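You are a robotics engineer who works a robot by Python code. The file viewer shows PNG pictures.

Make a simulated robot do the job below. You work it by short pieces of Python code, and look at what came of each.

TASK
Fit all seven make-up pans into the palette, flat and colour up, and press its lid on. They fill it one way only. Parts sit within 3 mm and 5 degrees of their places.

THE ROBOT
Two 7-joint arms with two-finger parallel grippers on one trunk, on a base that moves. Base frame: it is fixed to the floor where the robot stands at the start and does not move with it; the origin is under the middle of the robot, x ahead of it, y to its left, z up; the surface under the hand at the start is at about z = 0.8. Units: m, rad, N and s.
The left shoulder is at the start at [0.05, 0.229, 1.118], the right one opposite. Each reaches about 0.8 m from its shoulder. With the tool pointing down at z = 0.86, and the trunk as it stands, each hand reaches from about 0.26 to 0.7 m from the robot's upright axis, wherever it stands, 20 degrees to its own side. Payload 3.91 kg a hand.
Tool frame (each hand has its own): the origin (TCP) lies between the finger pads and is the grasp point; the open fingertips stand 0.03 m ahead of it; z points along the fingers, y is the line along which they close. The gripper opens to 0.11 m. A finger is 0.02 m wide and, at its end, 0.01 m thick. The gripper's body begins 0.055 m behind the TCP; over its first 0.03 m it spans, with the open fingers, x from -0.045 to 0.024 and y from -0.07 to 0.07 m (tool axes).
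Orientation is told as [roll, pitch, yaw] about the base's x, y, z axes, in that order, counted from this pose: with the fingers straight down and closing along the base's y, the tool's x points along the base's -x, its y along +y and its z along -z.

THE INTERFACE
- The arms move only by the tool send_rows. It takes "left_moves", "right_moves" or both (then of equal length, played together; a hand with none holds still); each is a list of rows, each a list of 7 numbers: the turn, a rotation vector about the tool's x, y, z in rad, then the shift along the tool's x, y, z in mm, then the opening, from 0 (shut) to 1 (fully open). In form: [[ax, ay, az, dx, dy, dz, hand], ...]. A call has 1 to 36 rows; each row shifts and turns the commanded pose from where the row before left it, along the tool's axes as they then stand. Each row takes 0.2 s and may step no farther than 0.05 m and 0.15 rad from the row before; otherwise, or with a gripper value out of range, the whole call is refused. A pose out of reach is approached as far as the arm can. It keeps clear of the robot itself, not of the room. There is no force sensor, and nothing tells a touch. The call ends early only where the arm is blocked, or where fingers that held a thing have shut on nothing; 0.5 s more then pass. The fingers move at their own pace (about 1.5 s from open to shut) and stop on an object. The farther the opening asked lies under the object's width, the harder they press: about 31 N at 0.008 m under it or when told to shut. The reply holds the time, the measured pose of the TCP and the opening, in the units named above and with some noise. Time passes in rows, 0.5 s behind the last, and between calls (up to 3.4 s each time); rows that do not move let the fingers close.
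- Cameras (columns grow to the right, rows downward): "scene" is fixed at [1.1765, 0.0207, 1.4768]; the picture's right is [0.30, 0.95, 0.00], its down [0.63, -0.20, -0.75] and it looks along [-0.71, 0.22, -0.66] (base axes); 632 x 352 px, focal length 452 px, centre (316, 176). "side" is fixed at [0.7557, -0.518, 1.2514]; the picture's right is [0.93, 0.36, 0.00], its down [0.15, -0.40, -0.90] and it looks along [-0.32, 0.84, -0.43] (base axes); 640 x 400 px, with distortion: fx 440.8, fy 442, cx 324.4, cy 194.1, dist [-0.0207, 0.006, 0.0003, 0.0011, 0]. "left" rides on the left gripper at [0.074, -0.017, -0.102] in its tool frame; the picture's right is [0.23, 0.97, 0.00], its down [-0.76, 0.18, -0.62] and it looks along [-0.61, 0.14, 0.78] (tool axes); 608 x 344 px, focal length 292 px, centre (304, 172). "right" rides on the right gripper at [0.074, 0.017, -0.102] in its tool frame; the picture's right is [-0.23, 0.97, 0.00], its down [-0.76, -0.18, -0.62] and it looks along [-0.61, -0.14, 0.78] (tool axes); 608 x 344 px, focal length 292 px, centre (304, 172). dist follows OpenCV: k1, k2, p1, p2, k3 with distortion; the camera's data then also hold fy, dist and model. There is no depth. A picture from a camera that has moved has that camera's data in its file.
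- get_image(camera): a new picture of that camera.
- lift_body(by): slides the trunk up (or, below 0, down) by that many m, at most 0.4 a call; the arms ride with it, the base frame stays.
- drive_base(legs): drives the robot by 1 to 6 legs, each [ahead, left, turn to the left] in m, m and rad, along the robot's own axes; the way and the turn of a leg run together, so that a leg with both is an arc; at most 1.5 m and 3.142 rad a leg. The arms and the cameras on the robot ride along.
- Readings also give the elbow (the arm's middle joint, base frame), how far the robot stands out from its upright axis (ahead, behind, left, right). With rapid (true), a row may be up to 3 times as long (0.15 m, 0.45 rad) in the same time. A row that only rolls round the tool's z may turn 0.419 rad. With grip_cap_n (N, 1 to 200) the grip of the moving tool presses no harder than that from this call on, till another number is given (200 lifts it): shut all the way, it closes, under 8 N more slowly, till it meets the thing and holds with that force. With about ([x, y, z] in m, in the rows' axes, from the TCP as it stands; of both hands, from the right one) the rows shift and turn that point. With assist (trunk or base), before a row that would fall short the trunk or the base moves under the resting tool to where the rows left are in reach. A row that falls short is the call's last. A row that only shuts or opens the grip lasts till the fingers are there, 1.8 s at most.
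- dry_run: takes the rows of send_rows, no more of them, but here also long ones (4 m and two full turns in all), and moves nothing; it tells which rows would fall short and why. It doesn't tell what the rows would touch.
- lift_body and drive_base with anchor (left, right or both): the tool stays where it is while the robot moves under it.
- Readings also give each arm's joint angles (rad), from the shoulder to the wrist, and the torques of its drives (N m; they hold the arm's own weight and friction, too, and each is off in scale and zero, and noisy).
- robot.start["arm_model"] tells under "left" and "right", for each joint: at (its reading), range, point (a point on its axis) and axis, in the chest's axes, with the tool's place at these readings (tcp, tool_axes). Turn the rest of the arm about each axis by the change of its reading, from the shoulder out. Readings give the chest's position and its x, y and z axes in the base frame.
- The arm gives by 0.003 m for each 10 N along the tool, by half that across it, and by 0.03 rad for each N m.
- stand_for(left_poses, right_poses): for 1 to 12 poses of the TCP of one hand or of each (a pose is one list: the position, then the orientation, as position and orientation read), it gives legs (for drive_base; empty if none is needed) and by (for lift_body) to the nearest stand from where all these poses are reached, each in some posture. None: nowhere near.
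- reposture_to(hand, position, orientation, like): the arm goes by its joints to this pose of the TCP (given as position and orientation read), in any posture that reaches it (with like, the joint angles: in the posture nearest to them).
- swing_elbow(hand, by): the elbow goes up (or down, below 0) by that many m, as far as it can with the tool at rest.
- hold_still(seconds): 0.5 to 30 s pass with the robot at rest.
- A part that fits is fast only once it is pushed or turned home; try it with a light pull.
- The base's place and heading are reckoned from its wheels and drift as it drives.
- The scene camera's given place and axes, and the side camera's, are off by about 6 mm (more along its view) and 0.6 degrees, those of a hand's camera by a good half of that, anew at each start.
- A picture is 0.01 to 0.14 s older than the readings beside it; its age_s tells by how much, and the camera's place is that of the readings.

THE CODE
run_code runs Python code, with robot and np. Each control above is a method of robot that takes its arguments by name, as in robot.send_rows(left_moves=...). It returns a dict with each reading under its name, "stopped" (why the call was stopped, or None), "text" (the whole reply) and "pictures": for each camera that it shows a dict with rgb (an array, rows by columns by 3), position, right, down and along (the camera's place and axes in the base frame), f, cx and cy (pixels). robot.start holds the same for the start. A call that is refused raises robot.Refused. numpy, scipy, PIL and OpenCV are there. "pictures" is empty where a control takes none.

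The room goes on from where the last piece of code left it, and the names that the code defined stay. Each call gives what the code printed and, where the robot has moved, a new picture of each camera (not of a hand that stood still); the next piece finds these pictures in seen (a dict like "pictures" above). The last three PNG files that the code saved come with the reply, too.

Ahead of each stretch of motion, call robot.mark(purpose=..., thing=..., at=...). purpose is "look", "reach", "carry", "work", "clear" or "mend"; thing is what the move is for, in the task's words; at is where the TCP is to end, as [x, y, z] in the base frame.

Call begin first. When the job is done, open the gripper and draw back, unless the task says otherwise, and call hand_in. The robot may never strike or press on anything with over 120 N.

Request:
begin()

```text
The code runs in /workdir/runs/start0.
t: 0.0
left_position: [0.3581, 0.3021, 1.0366]
left_orientation: [0.001, 0.0, -0.001]
left_gripper_width: 0.1103
left_joint angles: [-0.365, 2.115, 0.522, 2.11, 2.058, -1.396, 0.737]
left_joint torques: [7.77, 6.67, 4.88, -2.76, 0.02, -0.02, 0.01]
left_elbow: [0.1276, 0.4877, 1.2689]
right_position: [0.4727, -0.0427, 1.0628]
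right_orientation: [0.0, -0.002, -0.002]
right_gripper_width: 0.1099
right_joint angles: [1.614, 0.271, -1.197, 1.463, -1.571, 1.958, -1.941]
right_joint torques: [13.66, 0.17, 7.89, -1.69, 0.06, 0.12, -0.11]
right_elbow: [0.3537, -0.2897, 1.1388]
trunk travel left (down, up): [-0.338, 0.165]
robot x, y, heading: [0.0026, -0.0024, -0.002]
stands out: [0.517, 0.295, 0.563, 0.362]
chest position: [-0.0007, -0.0, 1.1192]
chest axes: [[1.0, 0.0, 0.0], [0.0, 1.0, 0.0], [0.0, 0.0, 1.0]]
at 0 s; pictures: scene, right, left, side
```

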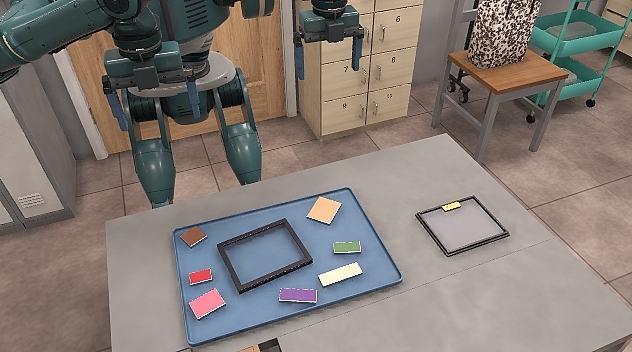

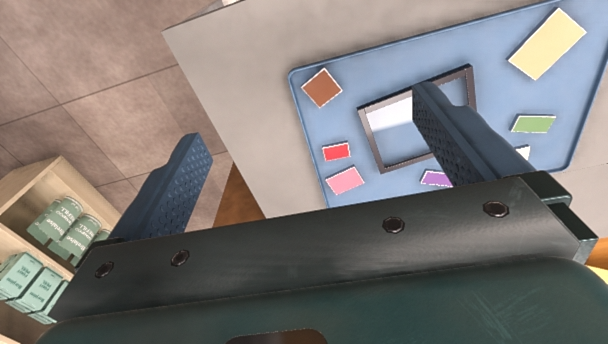

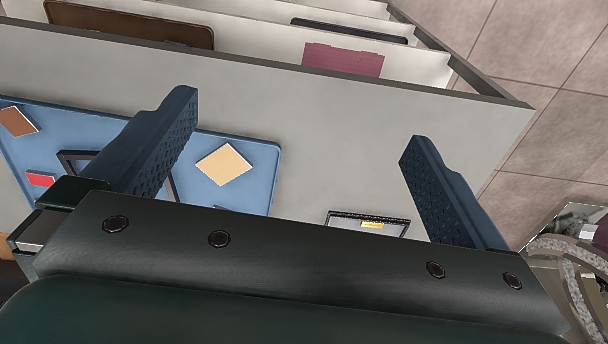

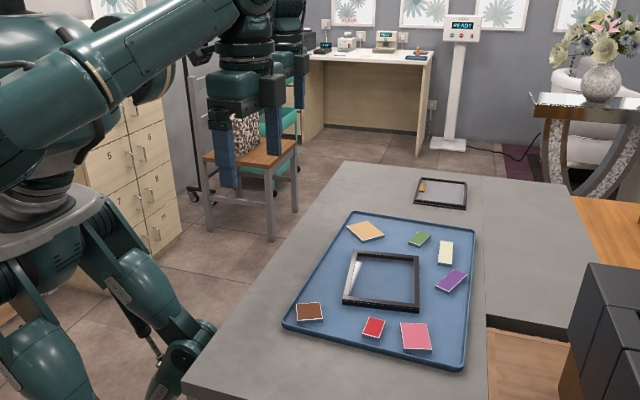

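```python
from PIL import Image
import cv2
S=robot.start
print(S.keys())
for k,v in S['pictures'].items():
    print(k,{a:(b if a!='rgb' else b.shape) for a,b in v.items()})
print(S['arm_model'])
def crop(p,box,sc,name):
    im=Image.fromarray(p['rgb']).crop(box); im=im.resize((im.width*sc,im.height*sc),Image.BICUBIC); im.save(name)
crop(S['pictures']['scene'],(160,170,420,352),5,'a.png')
crop(S['pictures']['side'],(270,165,490,380),5,'b.png')
crop(S['pictures']['right'],(280,0,608,220),4,'c.png')
```

```text
dict_keys(['stopped', 'text', 't', 'left_position', 'left_orientation', 'left_gripper_width', 'left_joint angles', 'left_joint torques', 'left_elbow', 'right_position', 'right_orientation', 'right_gripper_width', 'right_joint angles', 'right_joint torques', 'right_elbow', 'trunk travel left (down, up)', 'robot x, y, heading', 'stands out', 'chest position', 'chest axes', 'pictures', 'arm_model'])
scene {'position': array([1.1765, 0.0207, 1.4768]), 'right': array([0.2971, 0.9548, 0.    ]), 'down': array([ 0.6334, -0.1971, -0.7483]), 'along': array([-0.7145,  0.2223, -0.6634]), 'f': 452.0, 'cx': 316.0, 'cy': 176.0, 'age_s': 0.109, 'rgb': (352, 632, 3)}
right {'position': array([ 0.3983, -0.026 ,  1.1634]), 'right': array([2.290e-01, 9.734e-01, 5.000e-04]), 'down': array([ 0.76  , -0.1791,  0.6248]), 'along': array([ 0.6083, -0.1427, -0.7808]), 'f': 292.1, 'cx': 304.0, 'cy': 172.0, 'age_s': 0.092, 'rgb': (344, 608, 3)}
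left {'position': array([0.2853, 0.2859, 1.1392]), 'right': array([-0.228 ,  0.9737, -0.0013]), 'down': array([0.762 , 0.1793, 0.6223]), 'along': array([ 0.6061,  0.1409, -0.7828]), 'f': 292.1, 'cx': 304.0, 'cy': 172.0, 'age_s': 0.098, 'rgb': (344, 608, 3)}
side {'position': array([ 0.7557, -0.518 ,  1.2514]), 'right': array([0.9347, 0.3554, 0.    ]), 'down': array([ 0.1523, -0.4007, -0.9035]), 'along': array([-0.321 ,  0.8445, -0.4287]), 'f': 440.8, 'cx': 324.4, 'cy': 194.1, 'fy': 442.0, 'dist': array([-0.0207,  0.006 ,  0.0003,  0.0011,  0.    ]), 'model': 'radial', 'age_s': 0.115, 'rgb': (400, 640, 3)}
{'left': {'at': [-0.36547, 2.11586, 0.52203, 2.1108, 2.05809, -1.39644, 0.73601], 'range': [[-1.15192, 2.96706], [-0.40143, 2.56563], [-2.56563, 2.56563], [0.03491, 2.51327], [-2.86234, 2.86234], [-2.00713, 2.00713], [-3.00197, 3.00197]], 'point': [[0.05, 0.1646, 0.0], [0.05, 0.229, 0.0], [0.0672, 0.3085, 0.045], [0.1267, 0.4889, 0.1519], [0.2098, 0.4374, 0.1445], [0.3587, 0.3025, 0.1092], [0.3587, 0.3025, 0.0542]], 'axis': [[0.0, -1.0, 0.0], [0.934, 0.0, -0.3573], [-0.1853, -0.8551, -0.4842], [0.2009, 0.4494, -0.8704], [-0.7299, 0.6613, 0.173], [-0.6714, -0.7411, 0.0003], [-0.0001, 0.0005, 1.0]], 'slides': [False, False, False, False, False, False, False], 'tcp': [0.3587, 0.3024, -0.0808], 'tool_axes': [[-1.0, 0.0001, -0.0001], [0.0001, 1.0, -0.0005], [0.0001, -0.0005, -1.0]]}, 'right': {'at': [1.61443, 0.27018, -1.19799, 1.46259, -1.57045, 1.95756, -1.94046], 'range': [[-1.15192, 2.96706], [-0.40143, 2.56563], [-2.56563, 2.56563], [0.03491, 2.51327], [-2.86234, 2.86234], [-2.00713, 2.00713], [-3.00197, 3.00197]], 'point': [[0.05, -0.1646, 0.0], [0.05, -0.229, 0.0], [0.1395, -0.2538, 0.0039], [0.3531, -0.2938, 0.0205], [0.4039, -0.2182, 0.0567], [0.4723, -0.042, 0.1336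], [0.4724, -0.0421, 0.0786]], 'axis': [[0.0, -1.0, 0.0], [0.0436, 0.0, -0.9991], [0.9628, -0.267, 0.042], [-0.1377, -0.351, 0.9262], [0.3352, 0.8634, 0.3771], [-0.9321, 0.3623, -0.0009], [0.0009, -0.0004, -1.0]], 'slides': [False, False, False, False, False, False, False], 'tcp': [0.4725, -0.0421, -0.0564], 'tool_axes': [[-1.0, 0.0011, -0.0009], [0.0011, 1.0, -0.0004], [0.0009, -0.0004, -1.0]]}}
at 0 s; pictures: a.png, b.png, c.png
```

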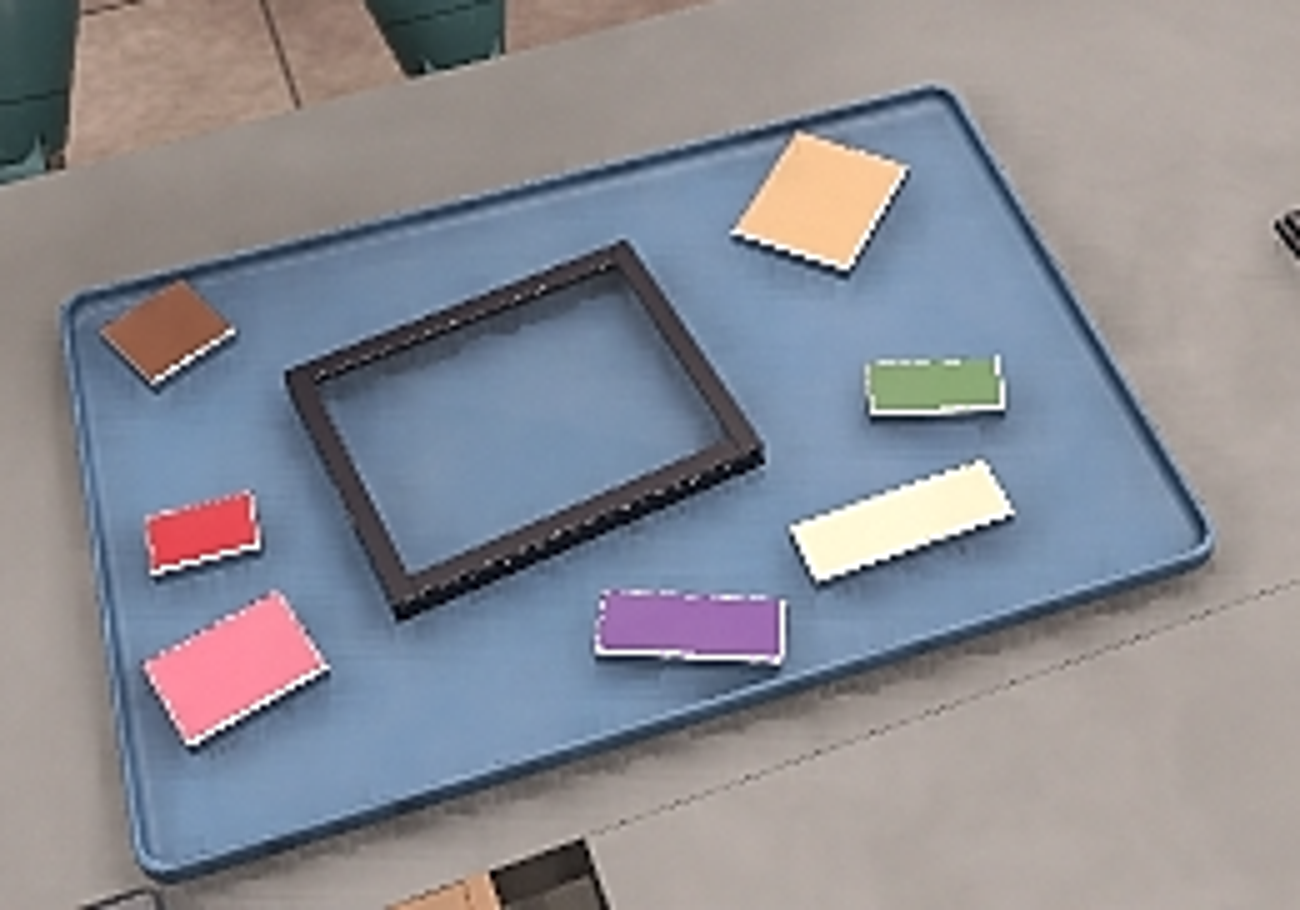

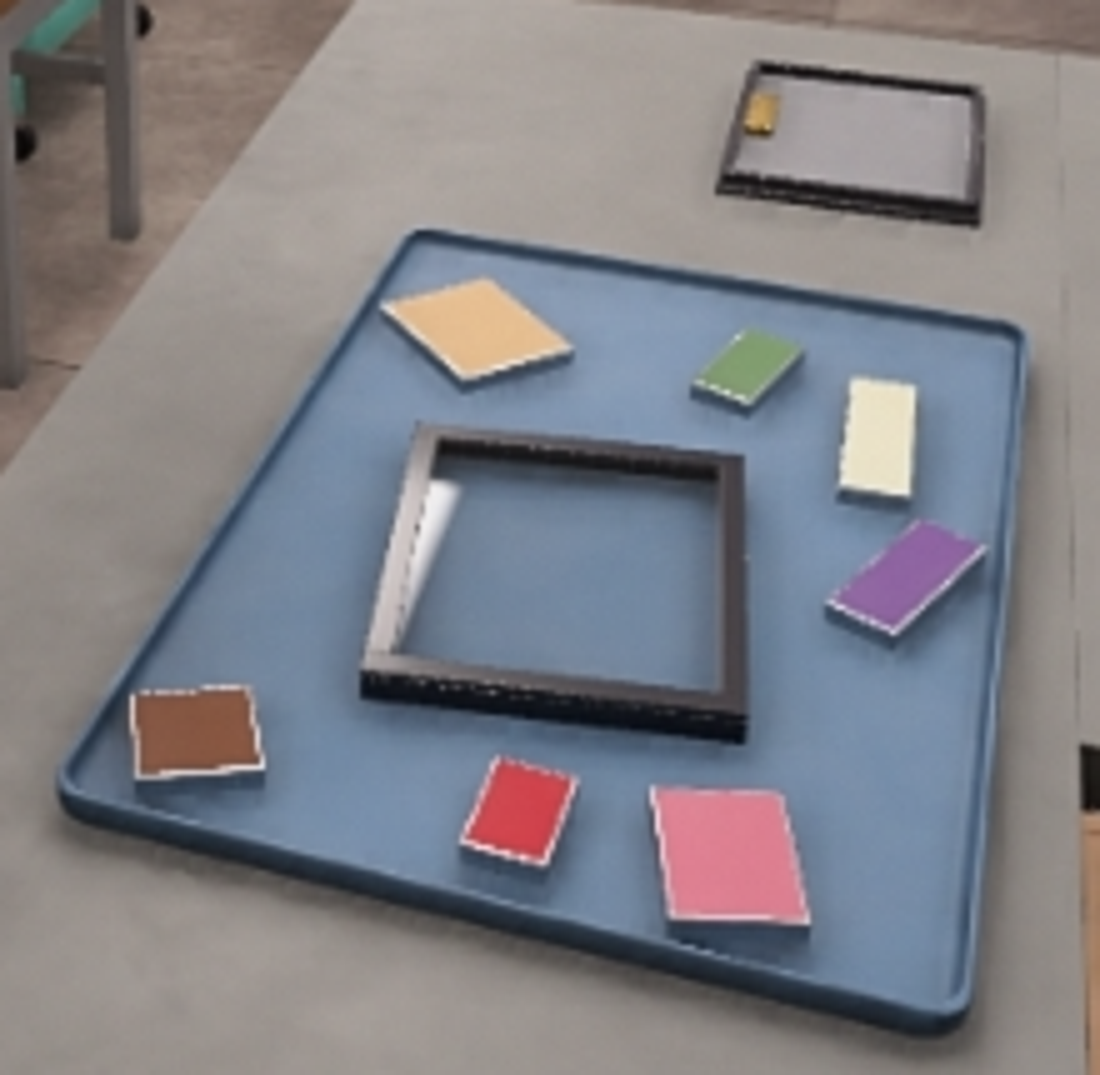

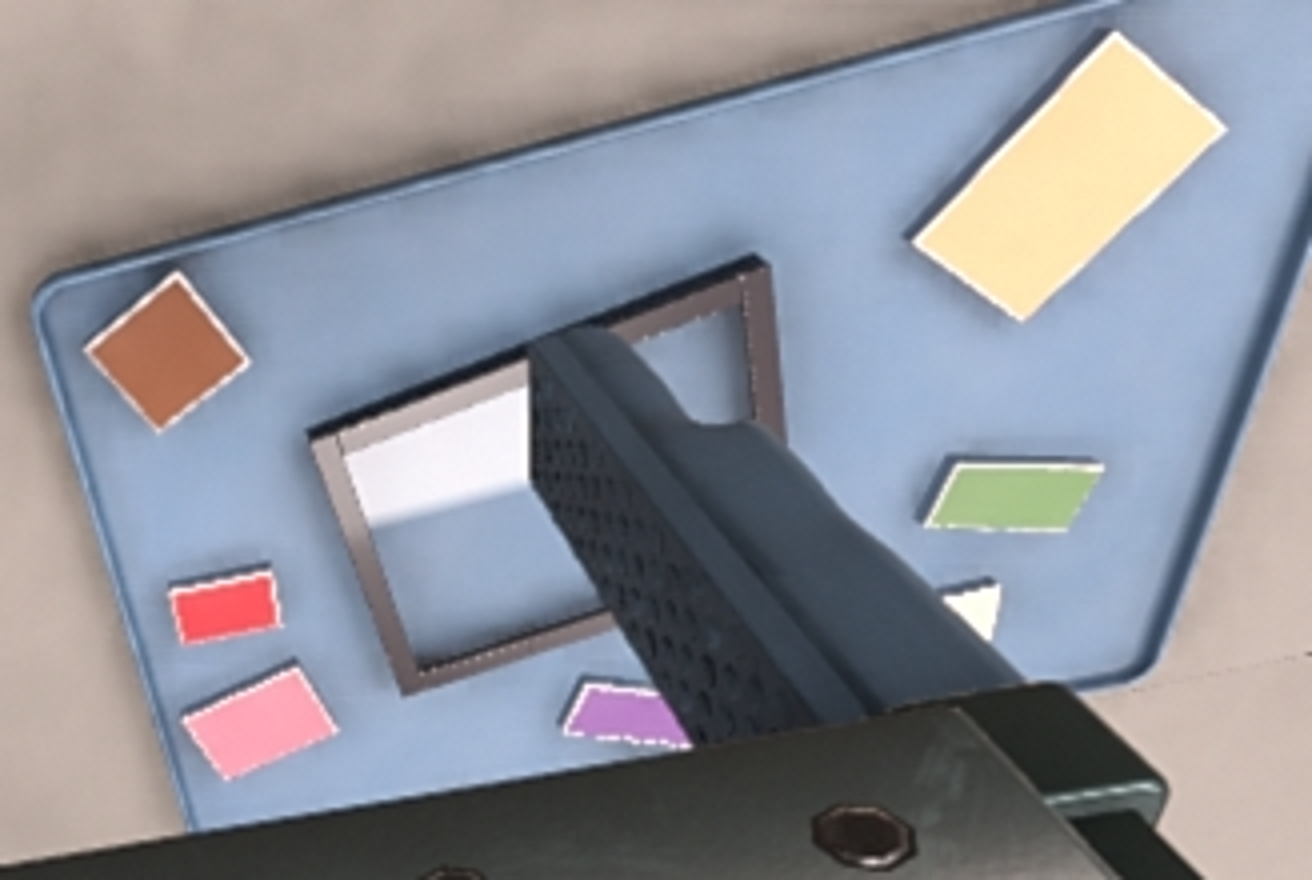

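```python
def avg(cam,n=8):
    ims=[]
    for i in range(n):
        r=robot.get_image(camera=cam); p=r['pictures'][cam]; ims.append(p['rgb'].astype(float))
    q=dict(p); q['rgbf']=np.mean(ims,0); q['rgb']=np.clip(q['rgbf']+.5,0,255).astype(np.uint8); q['std']=np.std(ims,0).mean()
    return q
P0={c:avg(c) for c in ['scene','side','left','right']}
for c in P0: print(c,P0[c]['std'],P0[c]['position'],P0[c]['along'])
crop(P0['scene'],(400,180,530,270),9,'a.png')
crop(P0['side'],(400,165,490,225),12,'b.png')
crop(P0['left'],(0,80,440,260),3,'c.png')
print(robot.get_image(camera='scene')['text'])
```

```text
scene 0.7058795922857901 [1.1765 0.0207 1.4768] [-0.7145  0.2223 -0.6634]
side 0.6902688566020433 [ 0.7557 -0.518   1.2514] [-0.321   0.8445 -0.4287]
left 5.847503068069618 [0.2853 0.2859 1.1392] [ 0.6061  0.1409 -0.7828]
right 5.600719729637588 [ 0.3983 -0.026   1.1634] [ 0.6083 -0.1427 -0.7808]
taken
at 0 s; pictures: a.png, b.png, c.png
```

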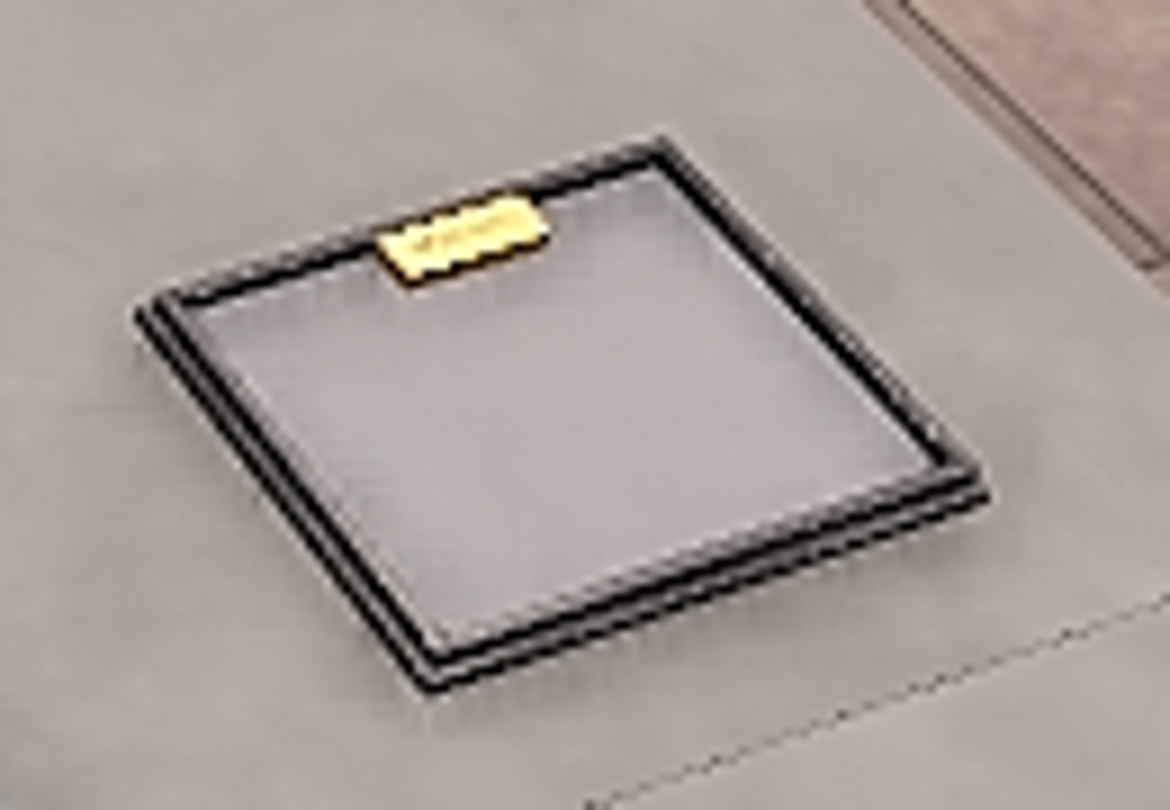

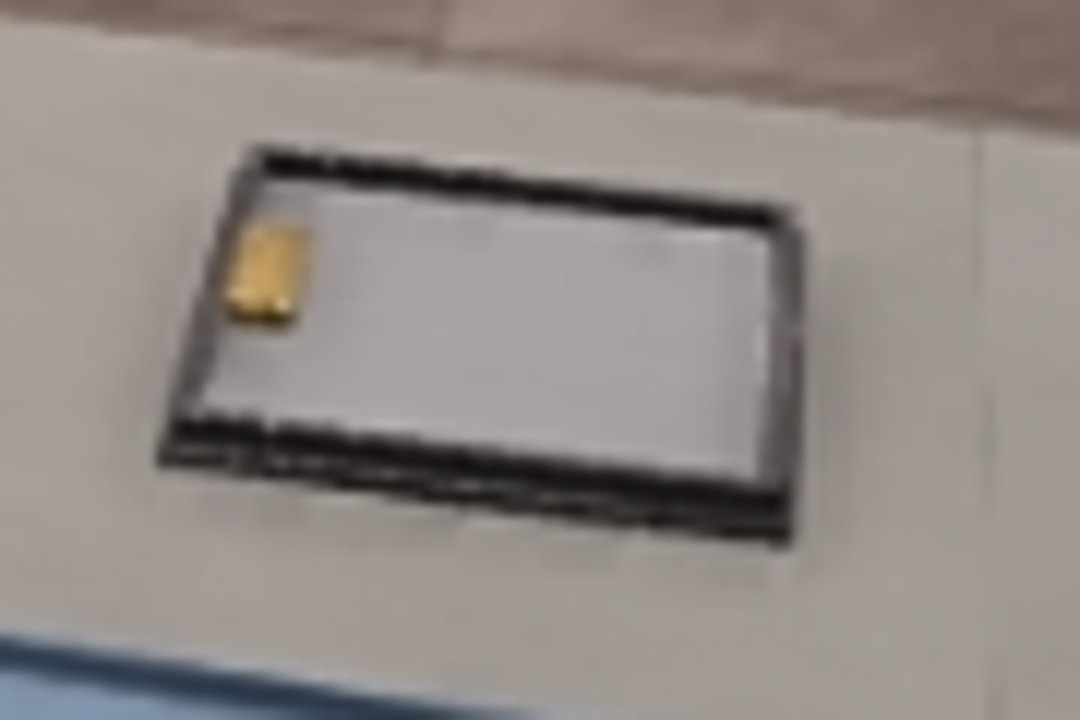

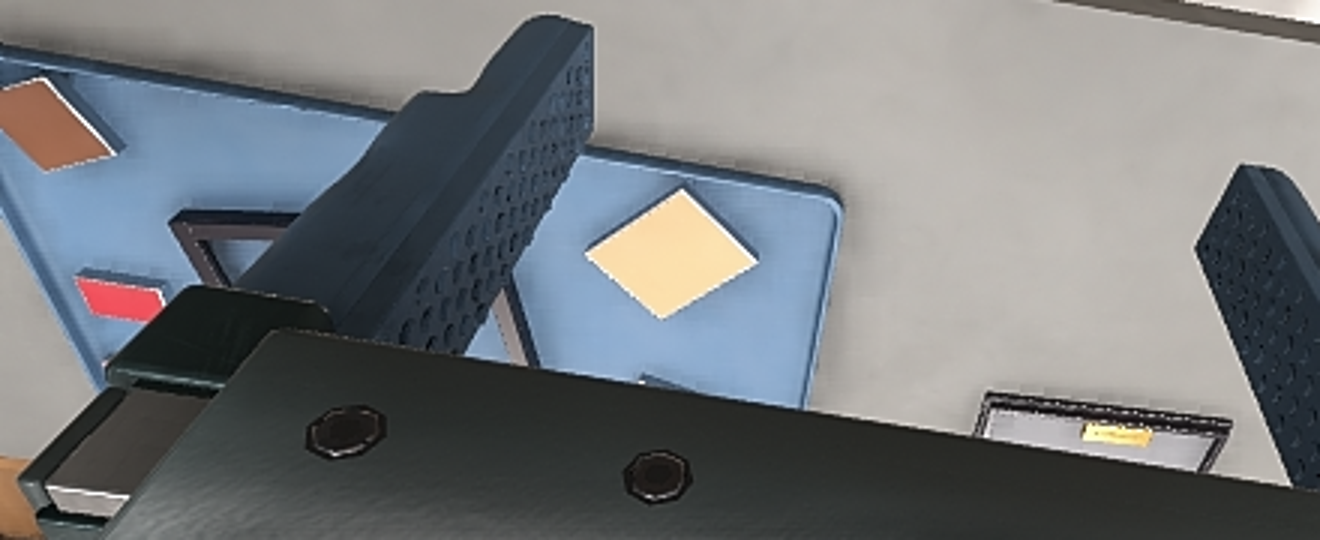

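```python
from scipy.spatial.transform import Rotation as Rot
from scipy.optimize import least_squares
def Rm(p): 
    R=np.array([p['right'],p['down'],p['along']],float)
    u,s,vt=np.linalg.svd(R); return u@vt
def proj(p,X):
    X=np.asarray(X,float); c=(X-p['position'])@Rm(p).T
    x=c[...,0]/c[...,2]; y=c[...,1]/c[...,2]
    if 'dist' in p:
        k1,k2,p1,p2,k3=p['dist']; r2=x*x+y*y; d=1+k1*r2+k2*r2**2+k3*r2**3
        x,y=x*d+2*p1*x*y+p2*(r2+2*x*x), y*d+p1*(r2+2*y*y)+2*p2*x*y
    return np.stack([p['cx']+p['f']*x,p['cy']+p.get('fy',p['f'])*y],-1)
def ray(p,uv):
    uv=np.asarray(uv,float); x=(uv[...,0]-p['cx'])/p['f']; y=(uv[...,1]-p['cy'])/p.get('fy',p['f'])
    if 'dist' in p:
        k1,k2,p1,p2,k3=p['dist']; x0,y0=x,y
        for i in range(8):
            r2=x*x+y*y; d=1+k1*r2+k2*r2**2+k3*r2**3
            x,y=(x0-2*p1*x*y-p2*(r2+2*x*x))/d,(y0-p1*(r2+2*y*y)-2*p2*x*y)/d
    d=np.stack([x,y,np.ones_like(x)],-1)@Rm(p); return d/np.linalg.norm(d,axis=-1,keepdims=True)
def onz(p,uv,z):
    d=ray(p,uv); t=(z-p['position'][2])/d[...,2]; return p['position']+d*t[...,None]
def tri(obs):
    A=np.zeros((3,3));b=np.zeros(3)
    for p,uv in obs:
        d=ray(p,uv);M=np.eye(3)-np.outer(d,d);A+=M;b+=M@p['position']
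    X=np.linalg.solve(A,b); return X,[np.round(proj(p,X)-uv,1) for p,uv in obs]
def ortho(p,z,x0,x1,y0,y1,res=0.0004,off=0.5):
    # picture up = +x, left = +y
    xs=np.arange(x1,x0,-res); ys=np.arange(y1,y0,-res)
    G=np.stack(np.meshgrid(xs,ys,indexing='ij')+[np.full((len(xs),len(ys)),z)] if isinstance(np.meshgrid(xs,ys),list) else list(np.meshgrid(xs,ys,indexing='ij'))+[np.full((len(xs),len(ys)),z)],-1)
    uv=(proj(p,G)-off).astype(np.float32)
    return cv2.remap(p['rgb'],uv[...,0],uv[...,1],cv2.INTER_CUBIC)
np.set_printoptions(precision=4,suppress=True,linewidth=160)
sc=lambda x,y:(160+x/5,170+y/5); sd=lambda x,y:(270+x/5,165+y/5); rt=lambda x,y:(280+x/4,y/4); lf=lambda x,y:(x/3,80+y/3)
s,d,r,l=P0['scene'],P0['side'],P0['right'],P0['left']
for n,o in dict(
 pal1=[(s,sc(287,374)),(d,sd(362,670)),(r,rt(309,441))],
 pal2=[(s,sc(625,240)),(d,sd(418,424)),(r,rt(769,263))],
 pal3=[(s,sc(765,447)),(d,sd(745,456))],
 pal4=[(s,sc(397,605)),(d,sd(748,713)),(r,rt(405,694))],
 tan1=[(s,sc(802,131)),(d,sd(382,305)),(r,rt(1115,32)),(l,lf(683,188))],
 tan2=[(s,sc(910,168)),(d,sd(487,277)),(r,rt(1226,129)),(l,lf(759,259))],
 tan3=[(s,sc(847,270)),(d,sd(574,349)),(r,rt(1021,321)),(l,lf(662,319))],
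 tan4=[(s,sc(732,234)),(d,sd(464,380)),(r,rt(913,243)),(l,lf(586,256))],
 br1=[(s,sc(101,332)),(d,sd(136,779)),(r,rt(85,349))],
 br2=[(s,sc(181,280)),(d,sd(130,690)),(r,rt(177,271)),(l,lf(45,77))],
 pk=[(s,sc(191,745)),(d,sd(809,923)),(r,rt(228,779))],
 lid1=[(s,(400+160/9,180+292/9)),(d,(400+175/12,165+410/12)),(l,lf(988,403))],
 lid2=[(s,(400+662/9,180+135/9)),(d,(400+250/12,165+145/12)),(l,lf(1230,428))],
 lid3=[(s,(400+982/9,180+468/9)),(d,(400+805/12,165+205/12))],
 lid4=[(s,(400+435/9,180+650/9)),(d,(400+795/12,165+490/12))],
 gold=[(s,(400+462/9,180+238/9)),(d,(400+270/12,165+268/12)),(l,lf(1117,435))],
 ).items(): print(n,*tri(o))
Image.fromarray(ortho(s,.812,.36,.72,-.14,.56,.0005)).save('a.png')
Image.fromarray(ortho(d,.812,.36,.72,-.14,.56,.0005)).save('b.png')
Image.fromarray(ortho(r,.812,.36,.72,-.14,.56,.0005)).save('c.png')
```

```text
pal1 [0.588  0.0049 0.8094] [array([-1.3, -0.6]), array([0.7, 1. ]), array([ 2. , -0.5])]
pal2 [0.5612 0.1455 0.81  ] [array([-0.6,  0. ]), array([0.1, 0.5]), array([ 1.8, -0.2])]
pal3 [0.6769 0.1704 0.8089] [array([-0.,  0.]), array([-0., -0.])]
pal4 [0.7037 0.0274 0.81  ] [array([-0.9, -0.4]), array([0.7, 0.6]), array([ 1.1, -0.4])]
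tan1 [0.5187 0.2334 0.8049] [array([-0.8,  0.5]), array([0.2, 0.5]), array([ 3.9, -1.4]), array([-0.3,  0.1])]
tan2 [0.5524 0.2713 0.8045] [array([-0.3,  0.2]), array([0.2, 0.8]), array([ 3.4, -1.6]), array([-0.7,  0.5])]
tan3 [0.6002 0.2277 0.805 ] [array([-0.2,  0.4]), array([0.1, 0.3]), array([ 2.3, -0.6]), array([-0.9, -0.1])]
tan4 [0.5669 0.1898 0.8051] [array([-0.1,  0.1]), array([0.5, 0.4]), array([ 2.2, -0.4]), array([-1.1, -0.7])]
br1 [ 0.5411 -0.0611  0.8056] [array([-1.1, -0.9]), array([1.2, 1.1]), array([ 1.4, -0.8])]
br2 [ 0.5236 -0.0274  0.8061] [array([-0.6, -0.9]), array([0.8, 1.8]), array([ 2.1, -0.8]), array([-1.3,  0.1])]
pk [ 0.7344 -0.0473  0.8065] [array([-1.2, -0.5]), array([1.5, 0.1]), array([ 0.7, -1. ])]
lid1 [0.6241 0.4097 0.8047] [array([-0.7,  0.8]), array([-0.6,  0.1]), array([1. , 1.2])]
lid2 [0.6136 0.5488 0.8035] [array([0.1, 1.2]), array([-1.1, -0.2]), array([0.3, 1.1])]
lid3 [0.729  0.5549 0.8071] [array([-0. ,  1.5]), array([-0.7, -1. ])]
lid4 [0.7382 0.4161 0.8076] [array([-0. ,  1.4]), array([-0.7, -1. ])]
gold [0.63   0.4857 0.8049] [array([0.2, 0.8]), array([-0.5, -0.6]), array([-0.2, -0. ])]
at 0 s; pictures: a.png, b.png, c.png
```

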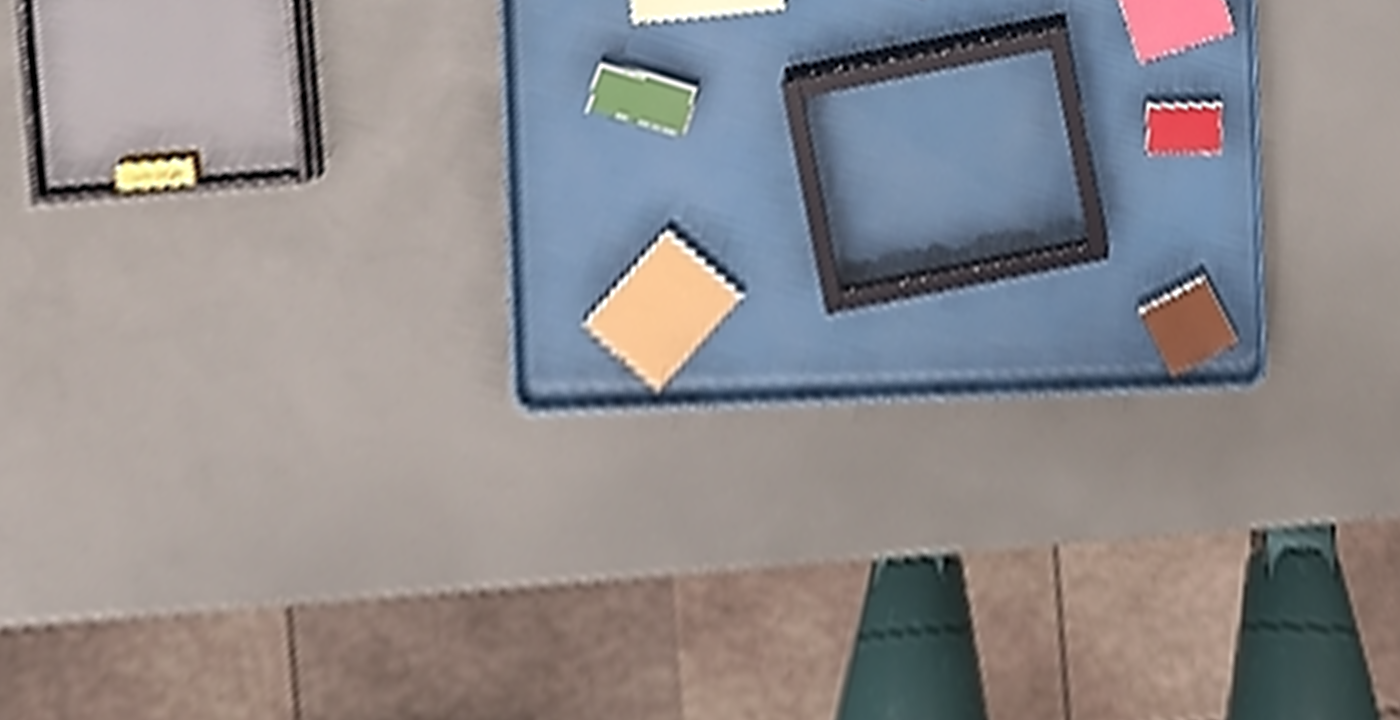

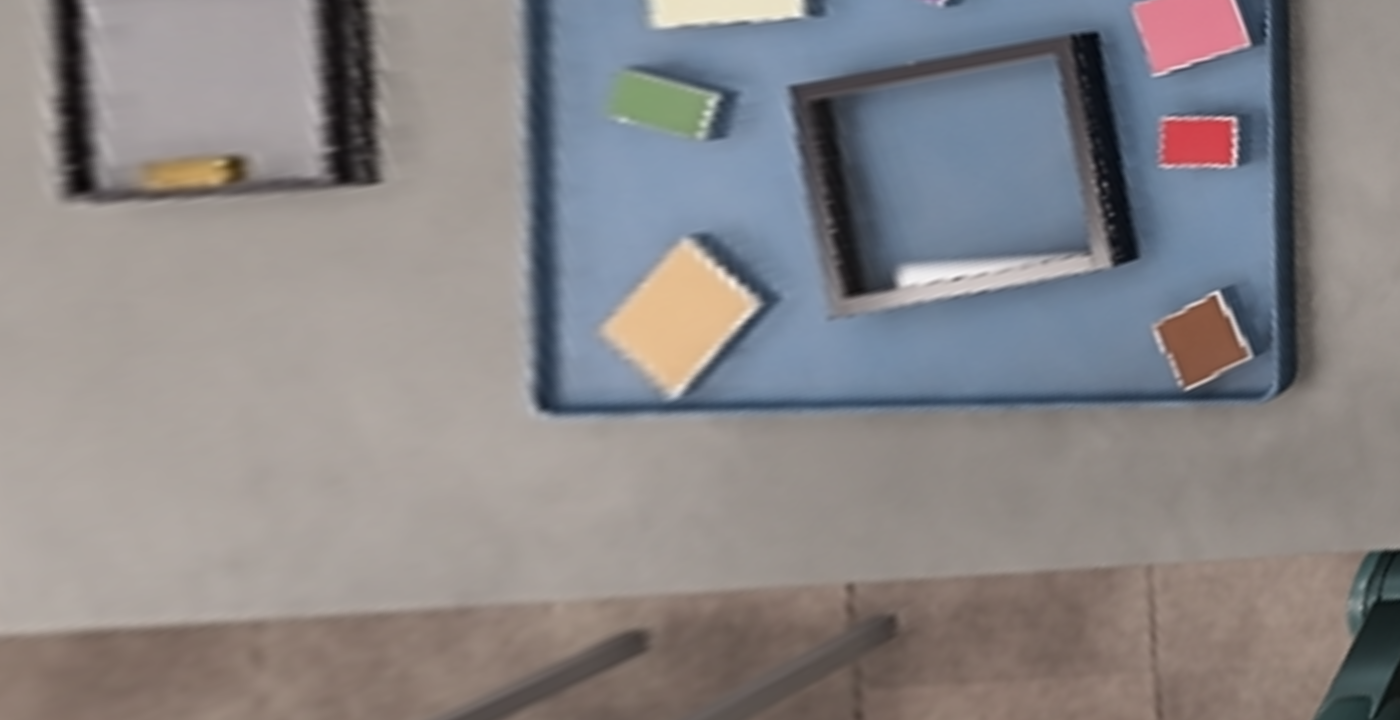

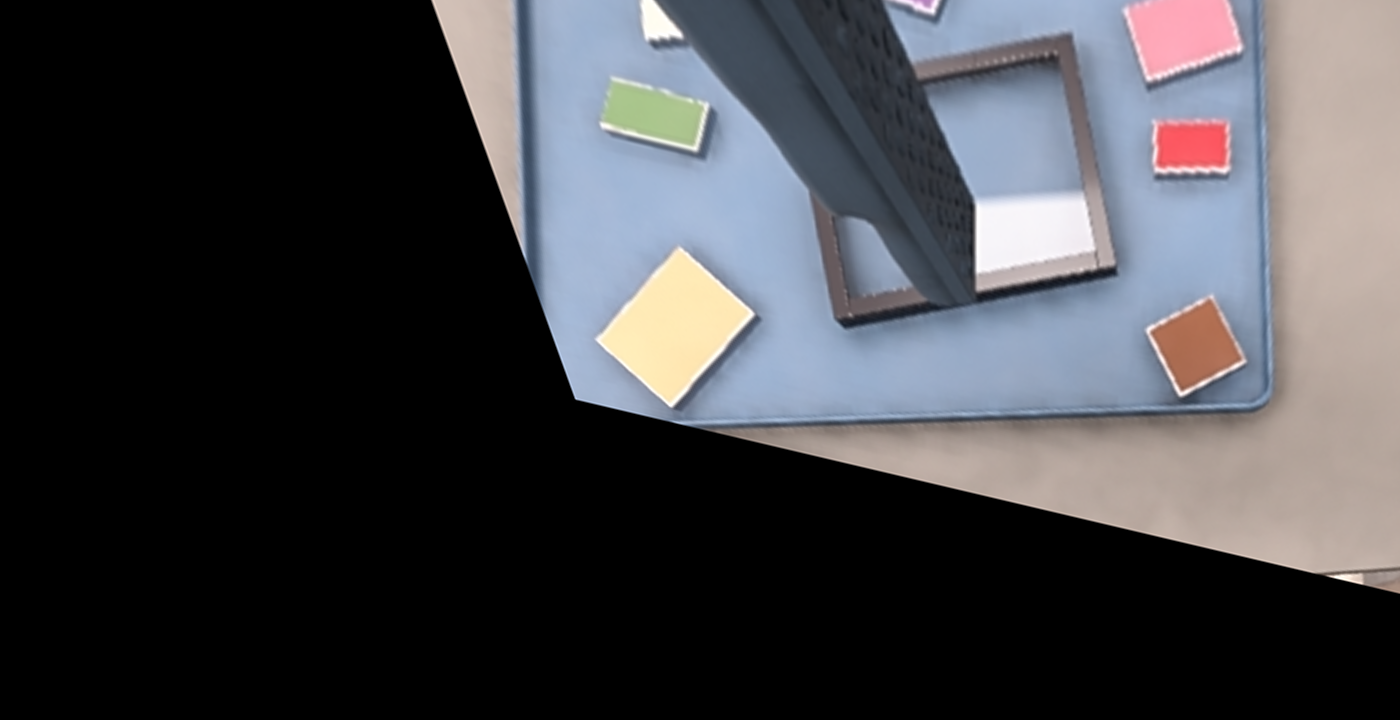

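```python
Image.fromarray(ortho(s,.805,.49,.80,-.10,.33,.00033)).save('a.png')
Image.fromarray(ortho(d,.805,.49,.80,-.10,.33,.00033)).save('b.png')
im=Image.new('RGB',(1500,900))
a=Image.fromarray(s['rgb']).crop((80,0,330,300)).resize((750,900),Image.BICUBIC); b=Image.fromarray(d['rgb']).crop((0,100,250,400)).resize((750,900),Image.BICUBIC)
im.paste(a,(0,0));im.paste(b,(750,0));im.save('c.png')
for i in range(6):
    p=robot.get_image(camera='right')['pictures']['right']; print(p['rgb'].mean((0,1)),p['position'],p['along'],p['age_s'])
print(robot.get_image(camera='right').keys())
```

```text
[121.624  117.4911 114.9016] [ 0.3983 -0.026   1.1634] [ 0.6083 -0.1427 -0.7808] 0.092
[122.0429 117.9093 115.309 ] [ 0.3983 -0.026   1.1634] [ 0.6083 -0.1427 -0.7808] 0.092
[124.323  120.1986 117.5452] [ 0.3983 -0.026   1.1634] [ 0.6083 -0.1427 -0.7808] 0.092
[125.2861 121.1598 118.4919] [ 0.3983 -0.026   1.1634] [ 0.6083 -0.1427 -0.7808] 0.092
[127.9282 123.8273 121.0915] [ 0.3983 -0.026   1.1634] [ 0.6083 -0.1427 -0.7808] 0.092
[118.4706 114.3287 111.7959] [ 0.3983 -0.026   1.1634] [ 0.6083 -0.1427 -0.7808] 0.092
dict_keys(['stopped', 'text', 'taken', 'pictures'])
at 0 s; pictures: a.png, b.png, c.png
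```

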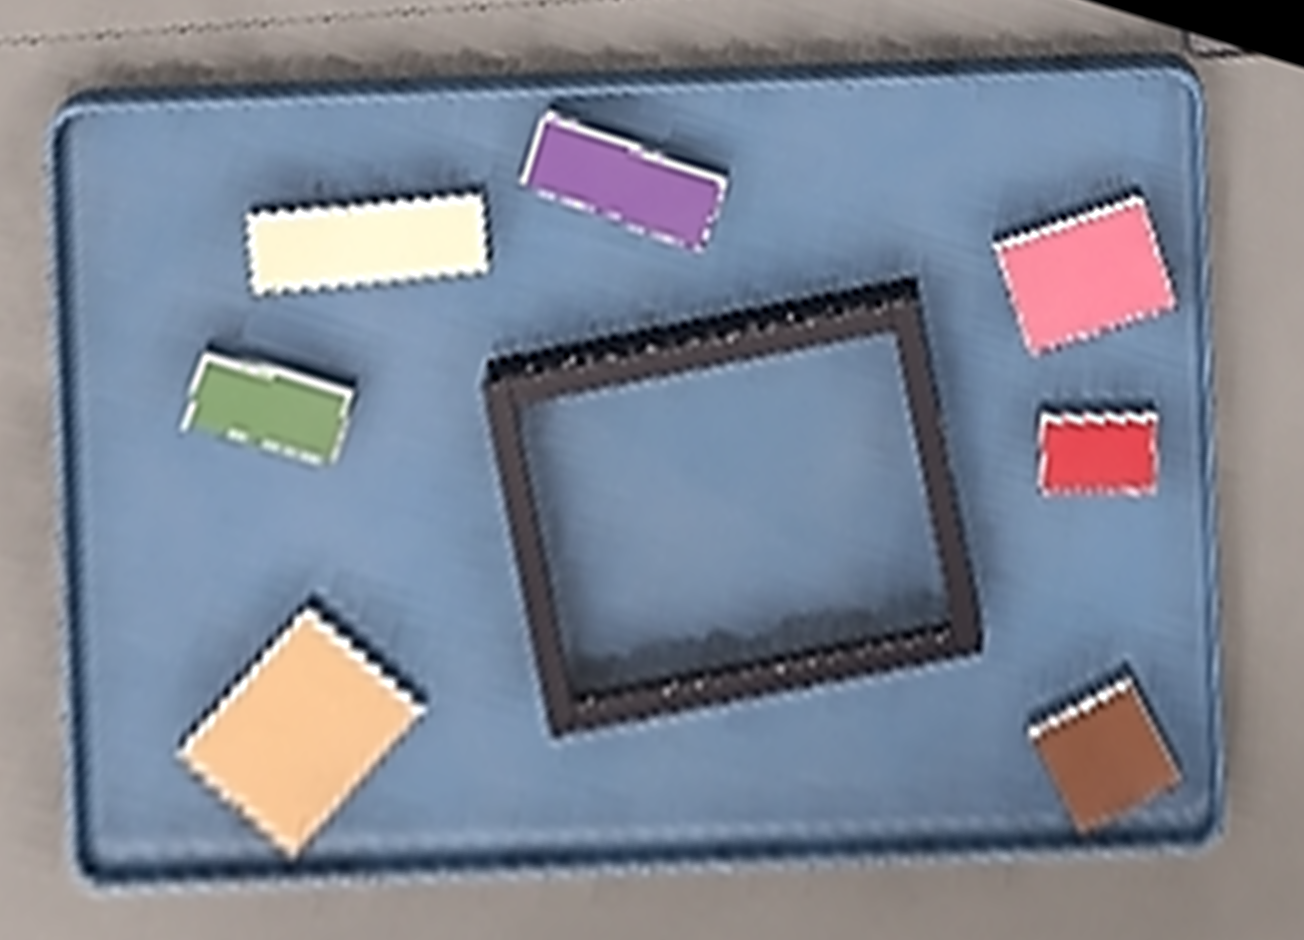

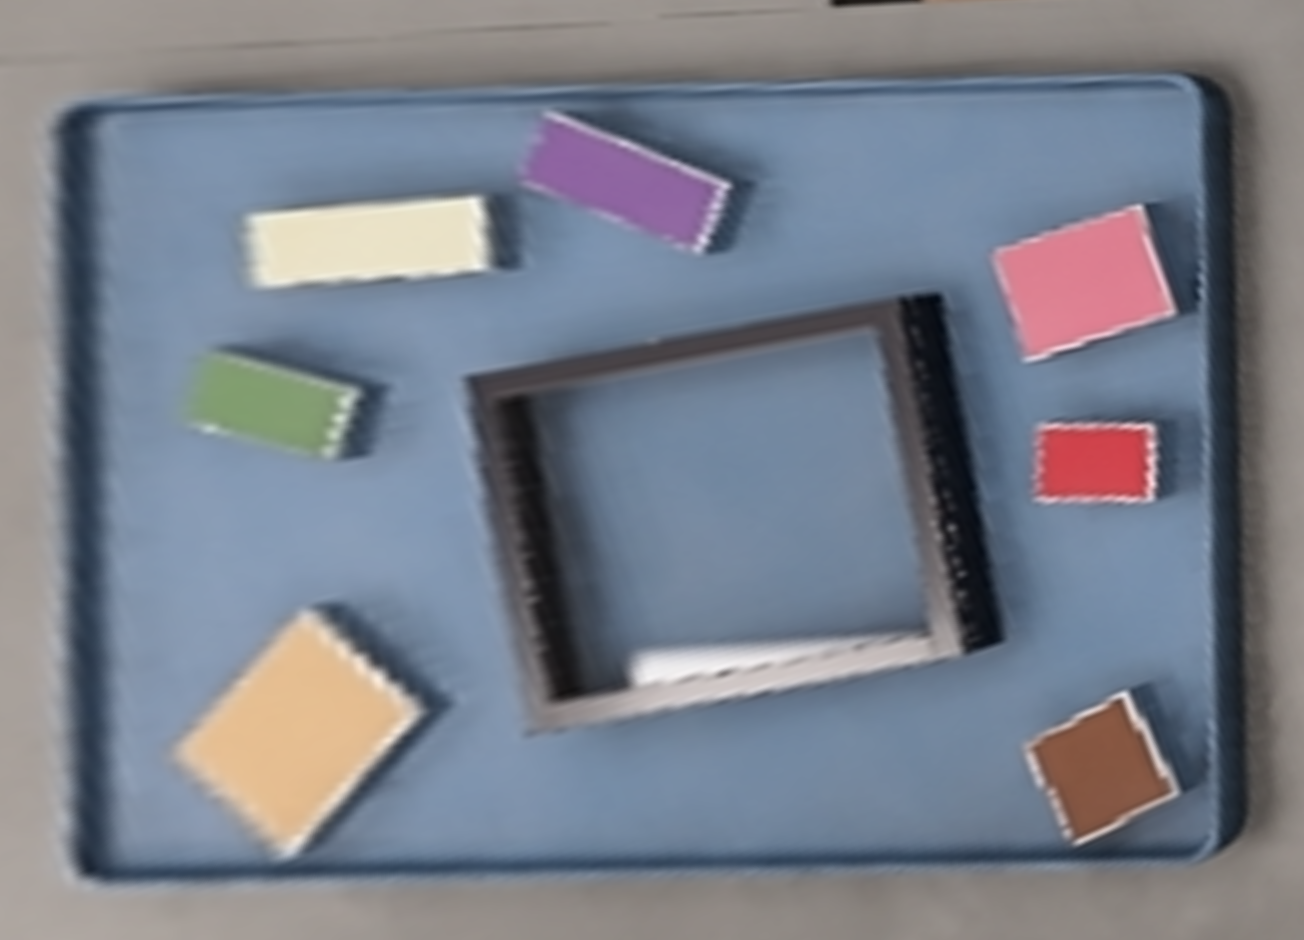

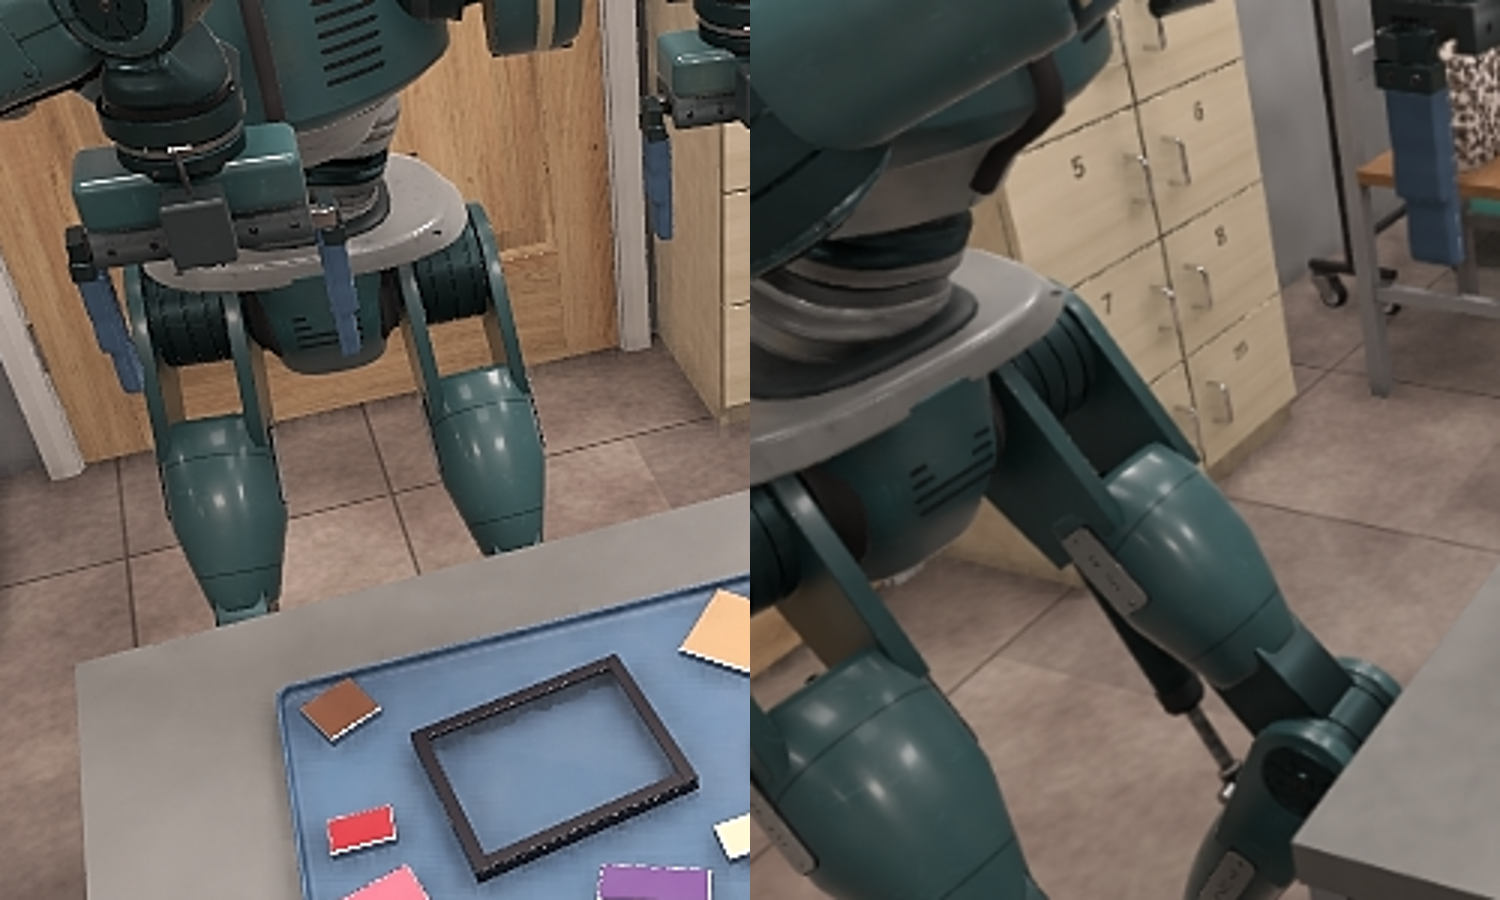

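```python
pcs=dict(tan=(5,4),cream=(6,2),pink=(4,3),purple=(5,2),brown=(3,3),green=(4,2),red=(3,2))
def solve(g0,W=10,H=8):
    g=np.full((H,W),'',object); g[0,g0:g0+3]='GOLD'; sols=[]
    def rec(left):
        e=np.argwhere(g=='')
        if len(e)==0: sols.append(g.copy()); return
        i,j=e[0]
        for n in left:
            for a,b in {pcs[n],pcs[n][::-1]}:
                if i+a<=H and j+b<=W and (g[i:i+a,j:j+b]=='').all():
                    g[i:i+a,j:j+b]=n; rec([m for m in left if m!=n]); g[i:i+a,j:j+b]=''
    rec(list(pcs)); return sols
for g0 in range(8):
    so=solve(g0); print(g0,len(so))
    if g0==4:
        for q in so: print('\n'.join(' '.join(c[:3] for c in row[::-1]) for row in q[::-1]),'\n')
a=ortho(s,.805,.59,.77,.38,.59,.0003);b=ortho(d,.805,.59,.77,.38,.59,.0003)
Image.fromarray(np.hstack([a,b])).save('a.png')
crop(d,(335,243,427,320),14,'b.png')
crop(P0['left'],(0,0,608,200),2,'c.png')
```

```text
0 60
1 0
2 19
3 1
4 1
tan tan tan tan tan pur pur pur pur pur
tan tan tan tan tan pur pur pur pur pur
tan tan tan tan tan red red red cre cre
tan tan tan tan tan red red red cre cre
pin pin pin bro bro bro gre gre cre cre
pin pin pin bro bro bro gre gre cre cre
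pin pin pin bro bro bro gre gre cre cre
pin pin pin GOL GOL GOL gre gre cre cre 

5 19
6 0
7 60
at 0 s; pictures: a.png, b.png, c.png
```

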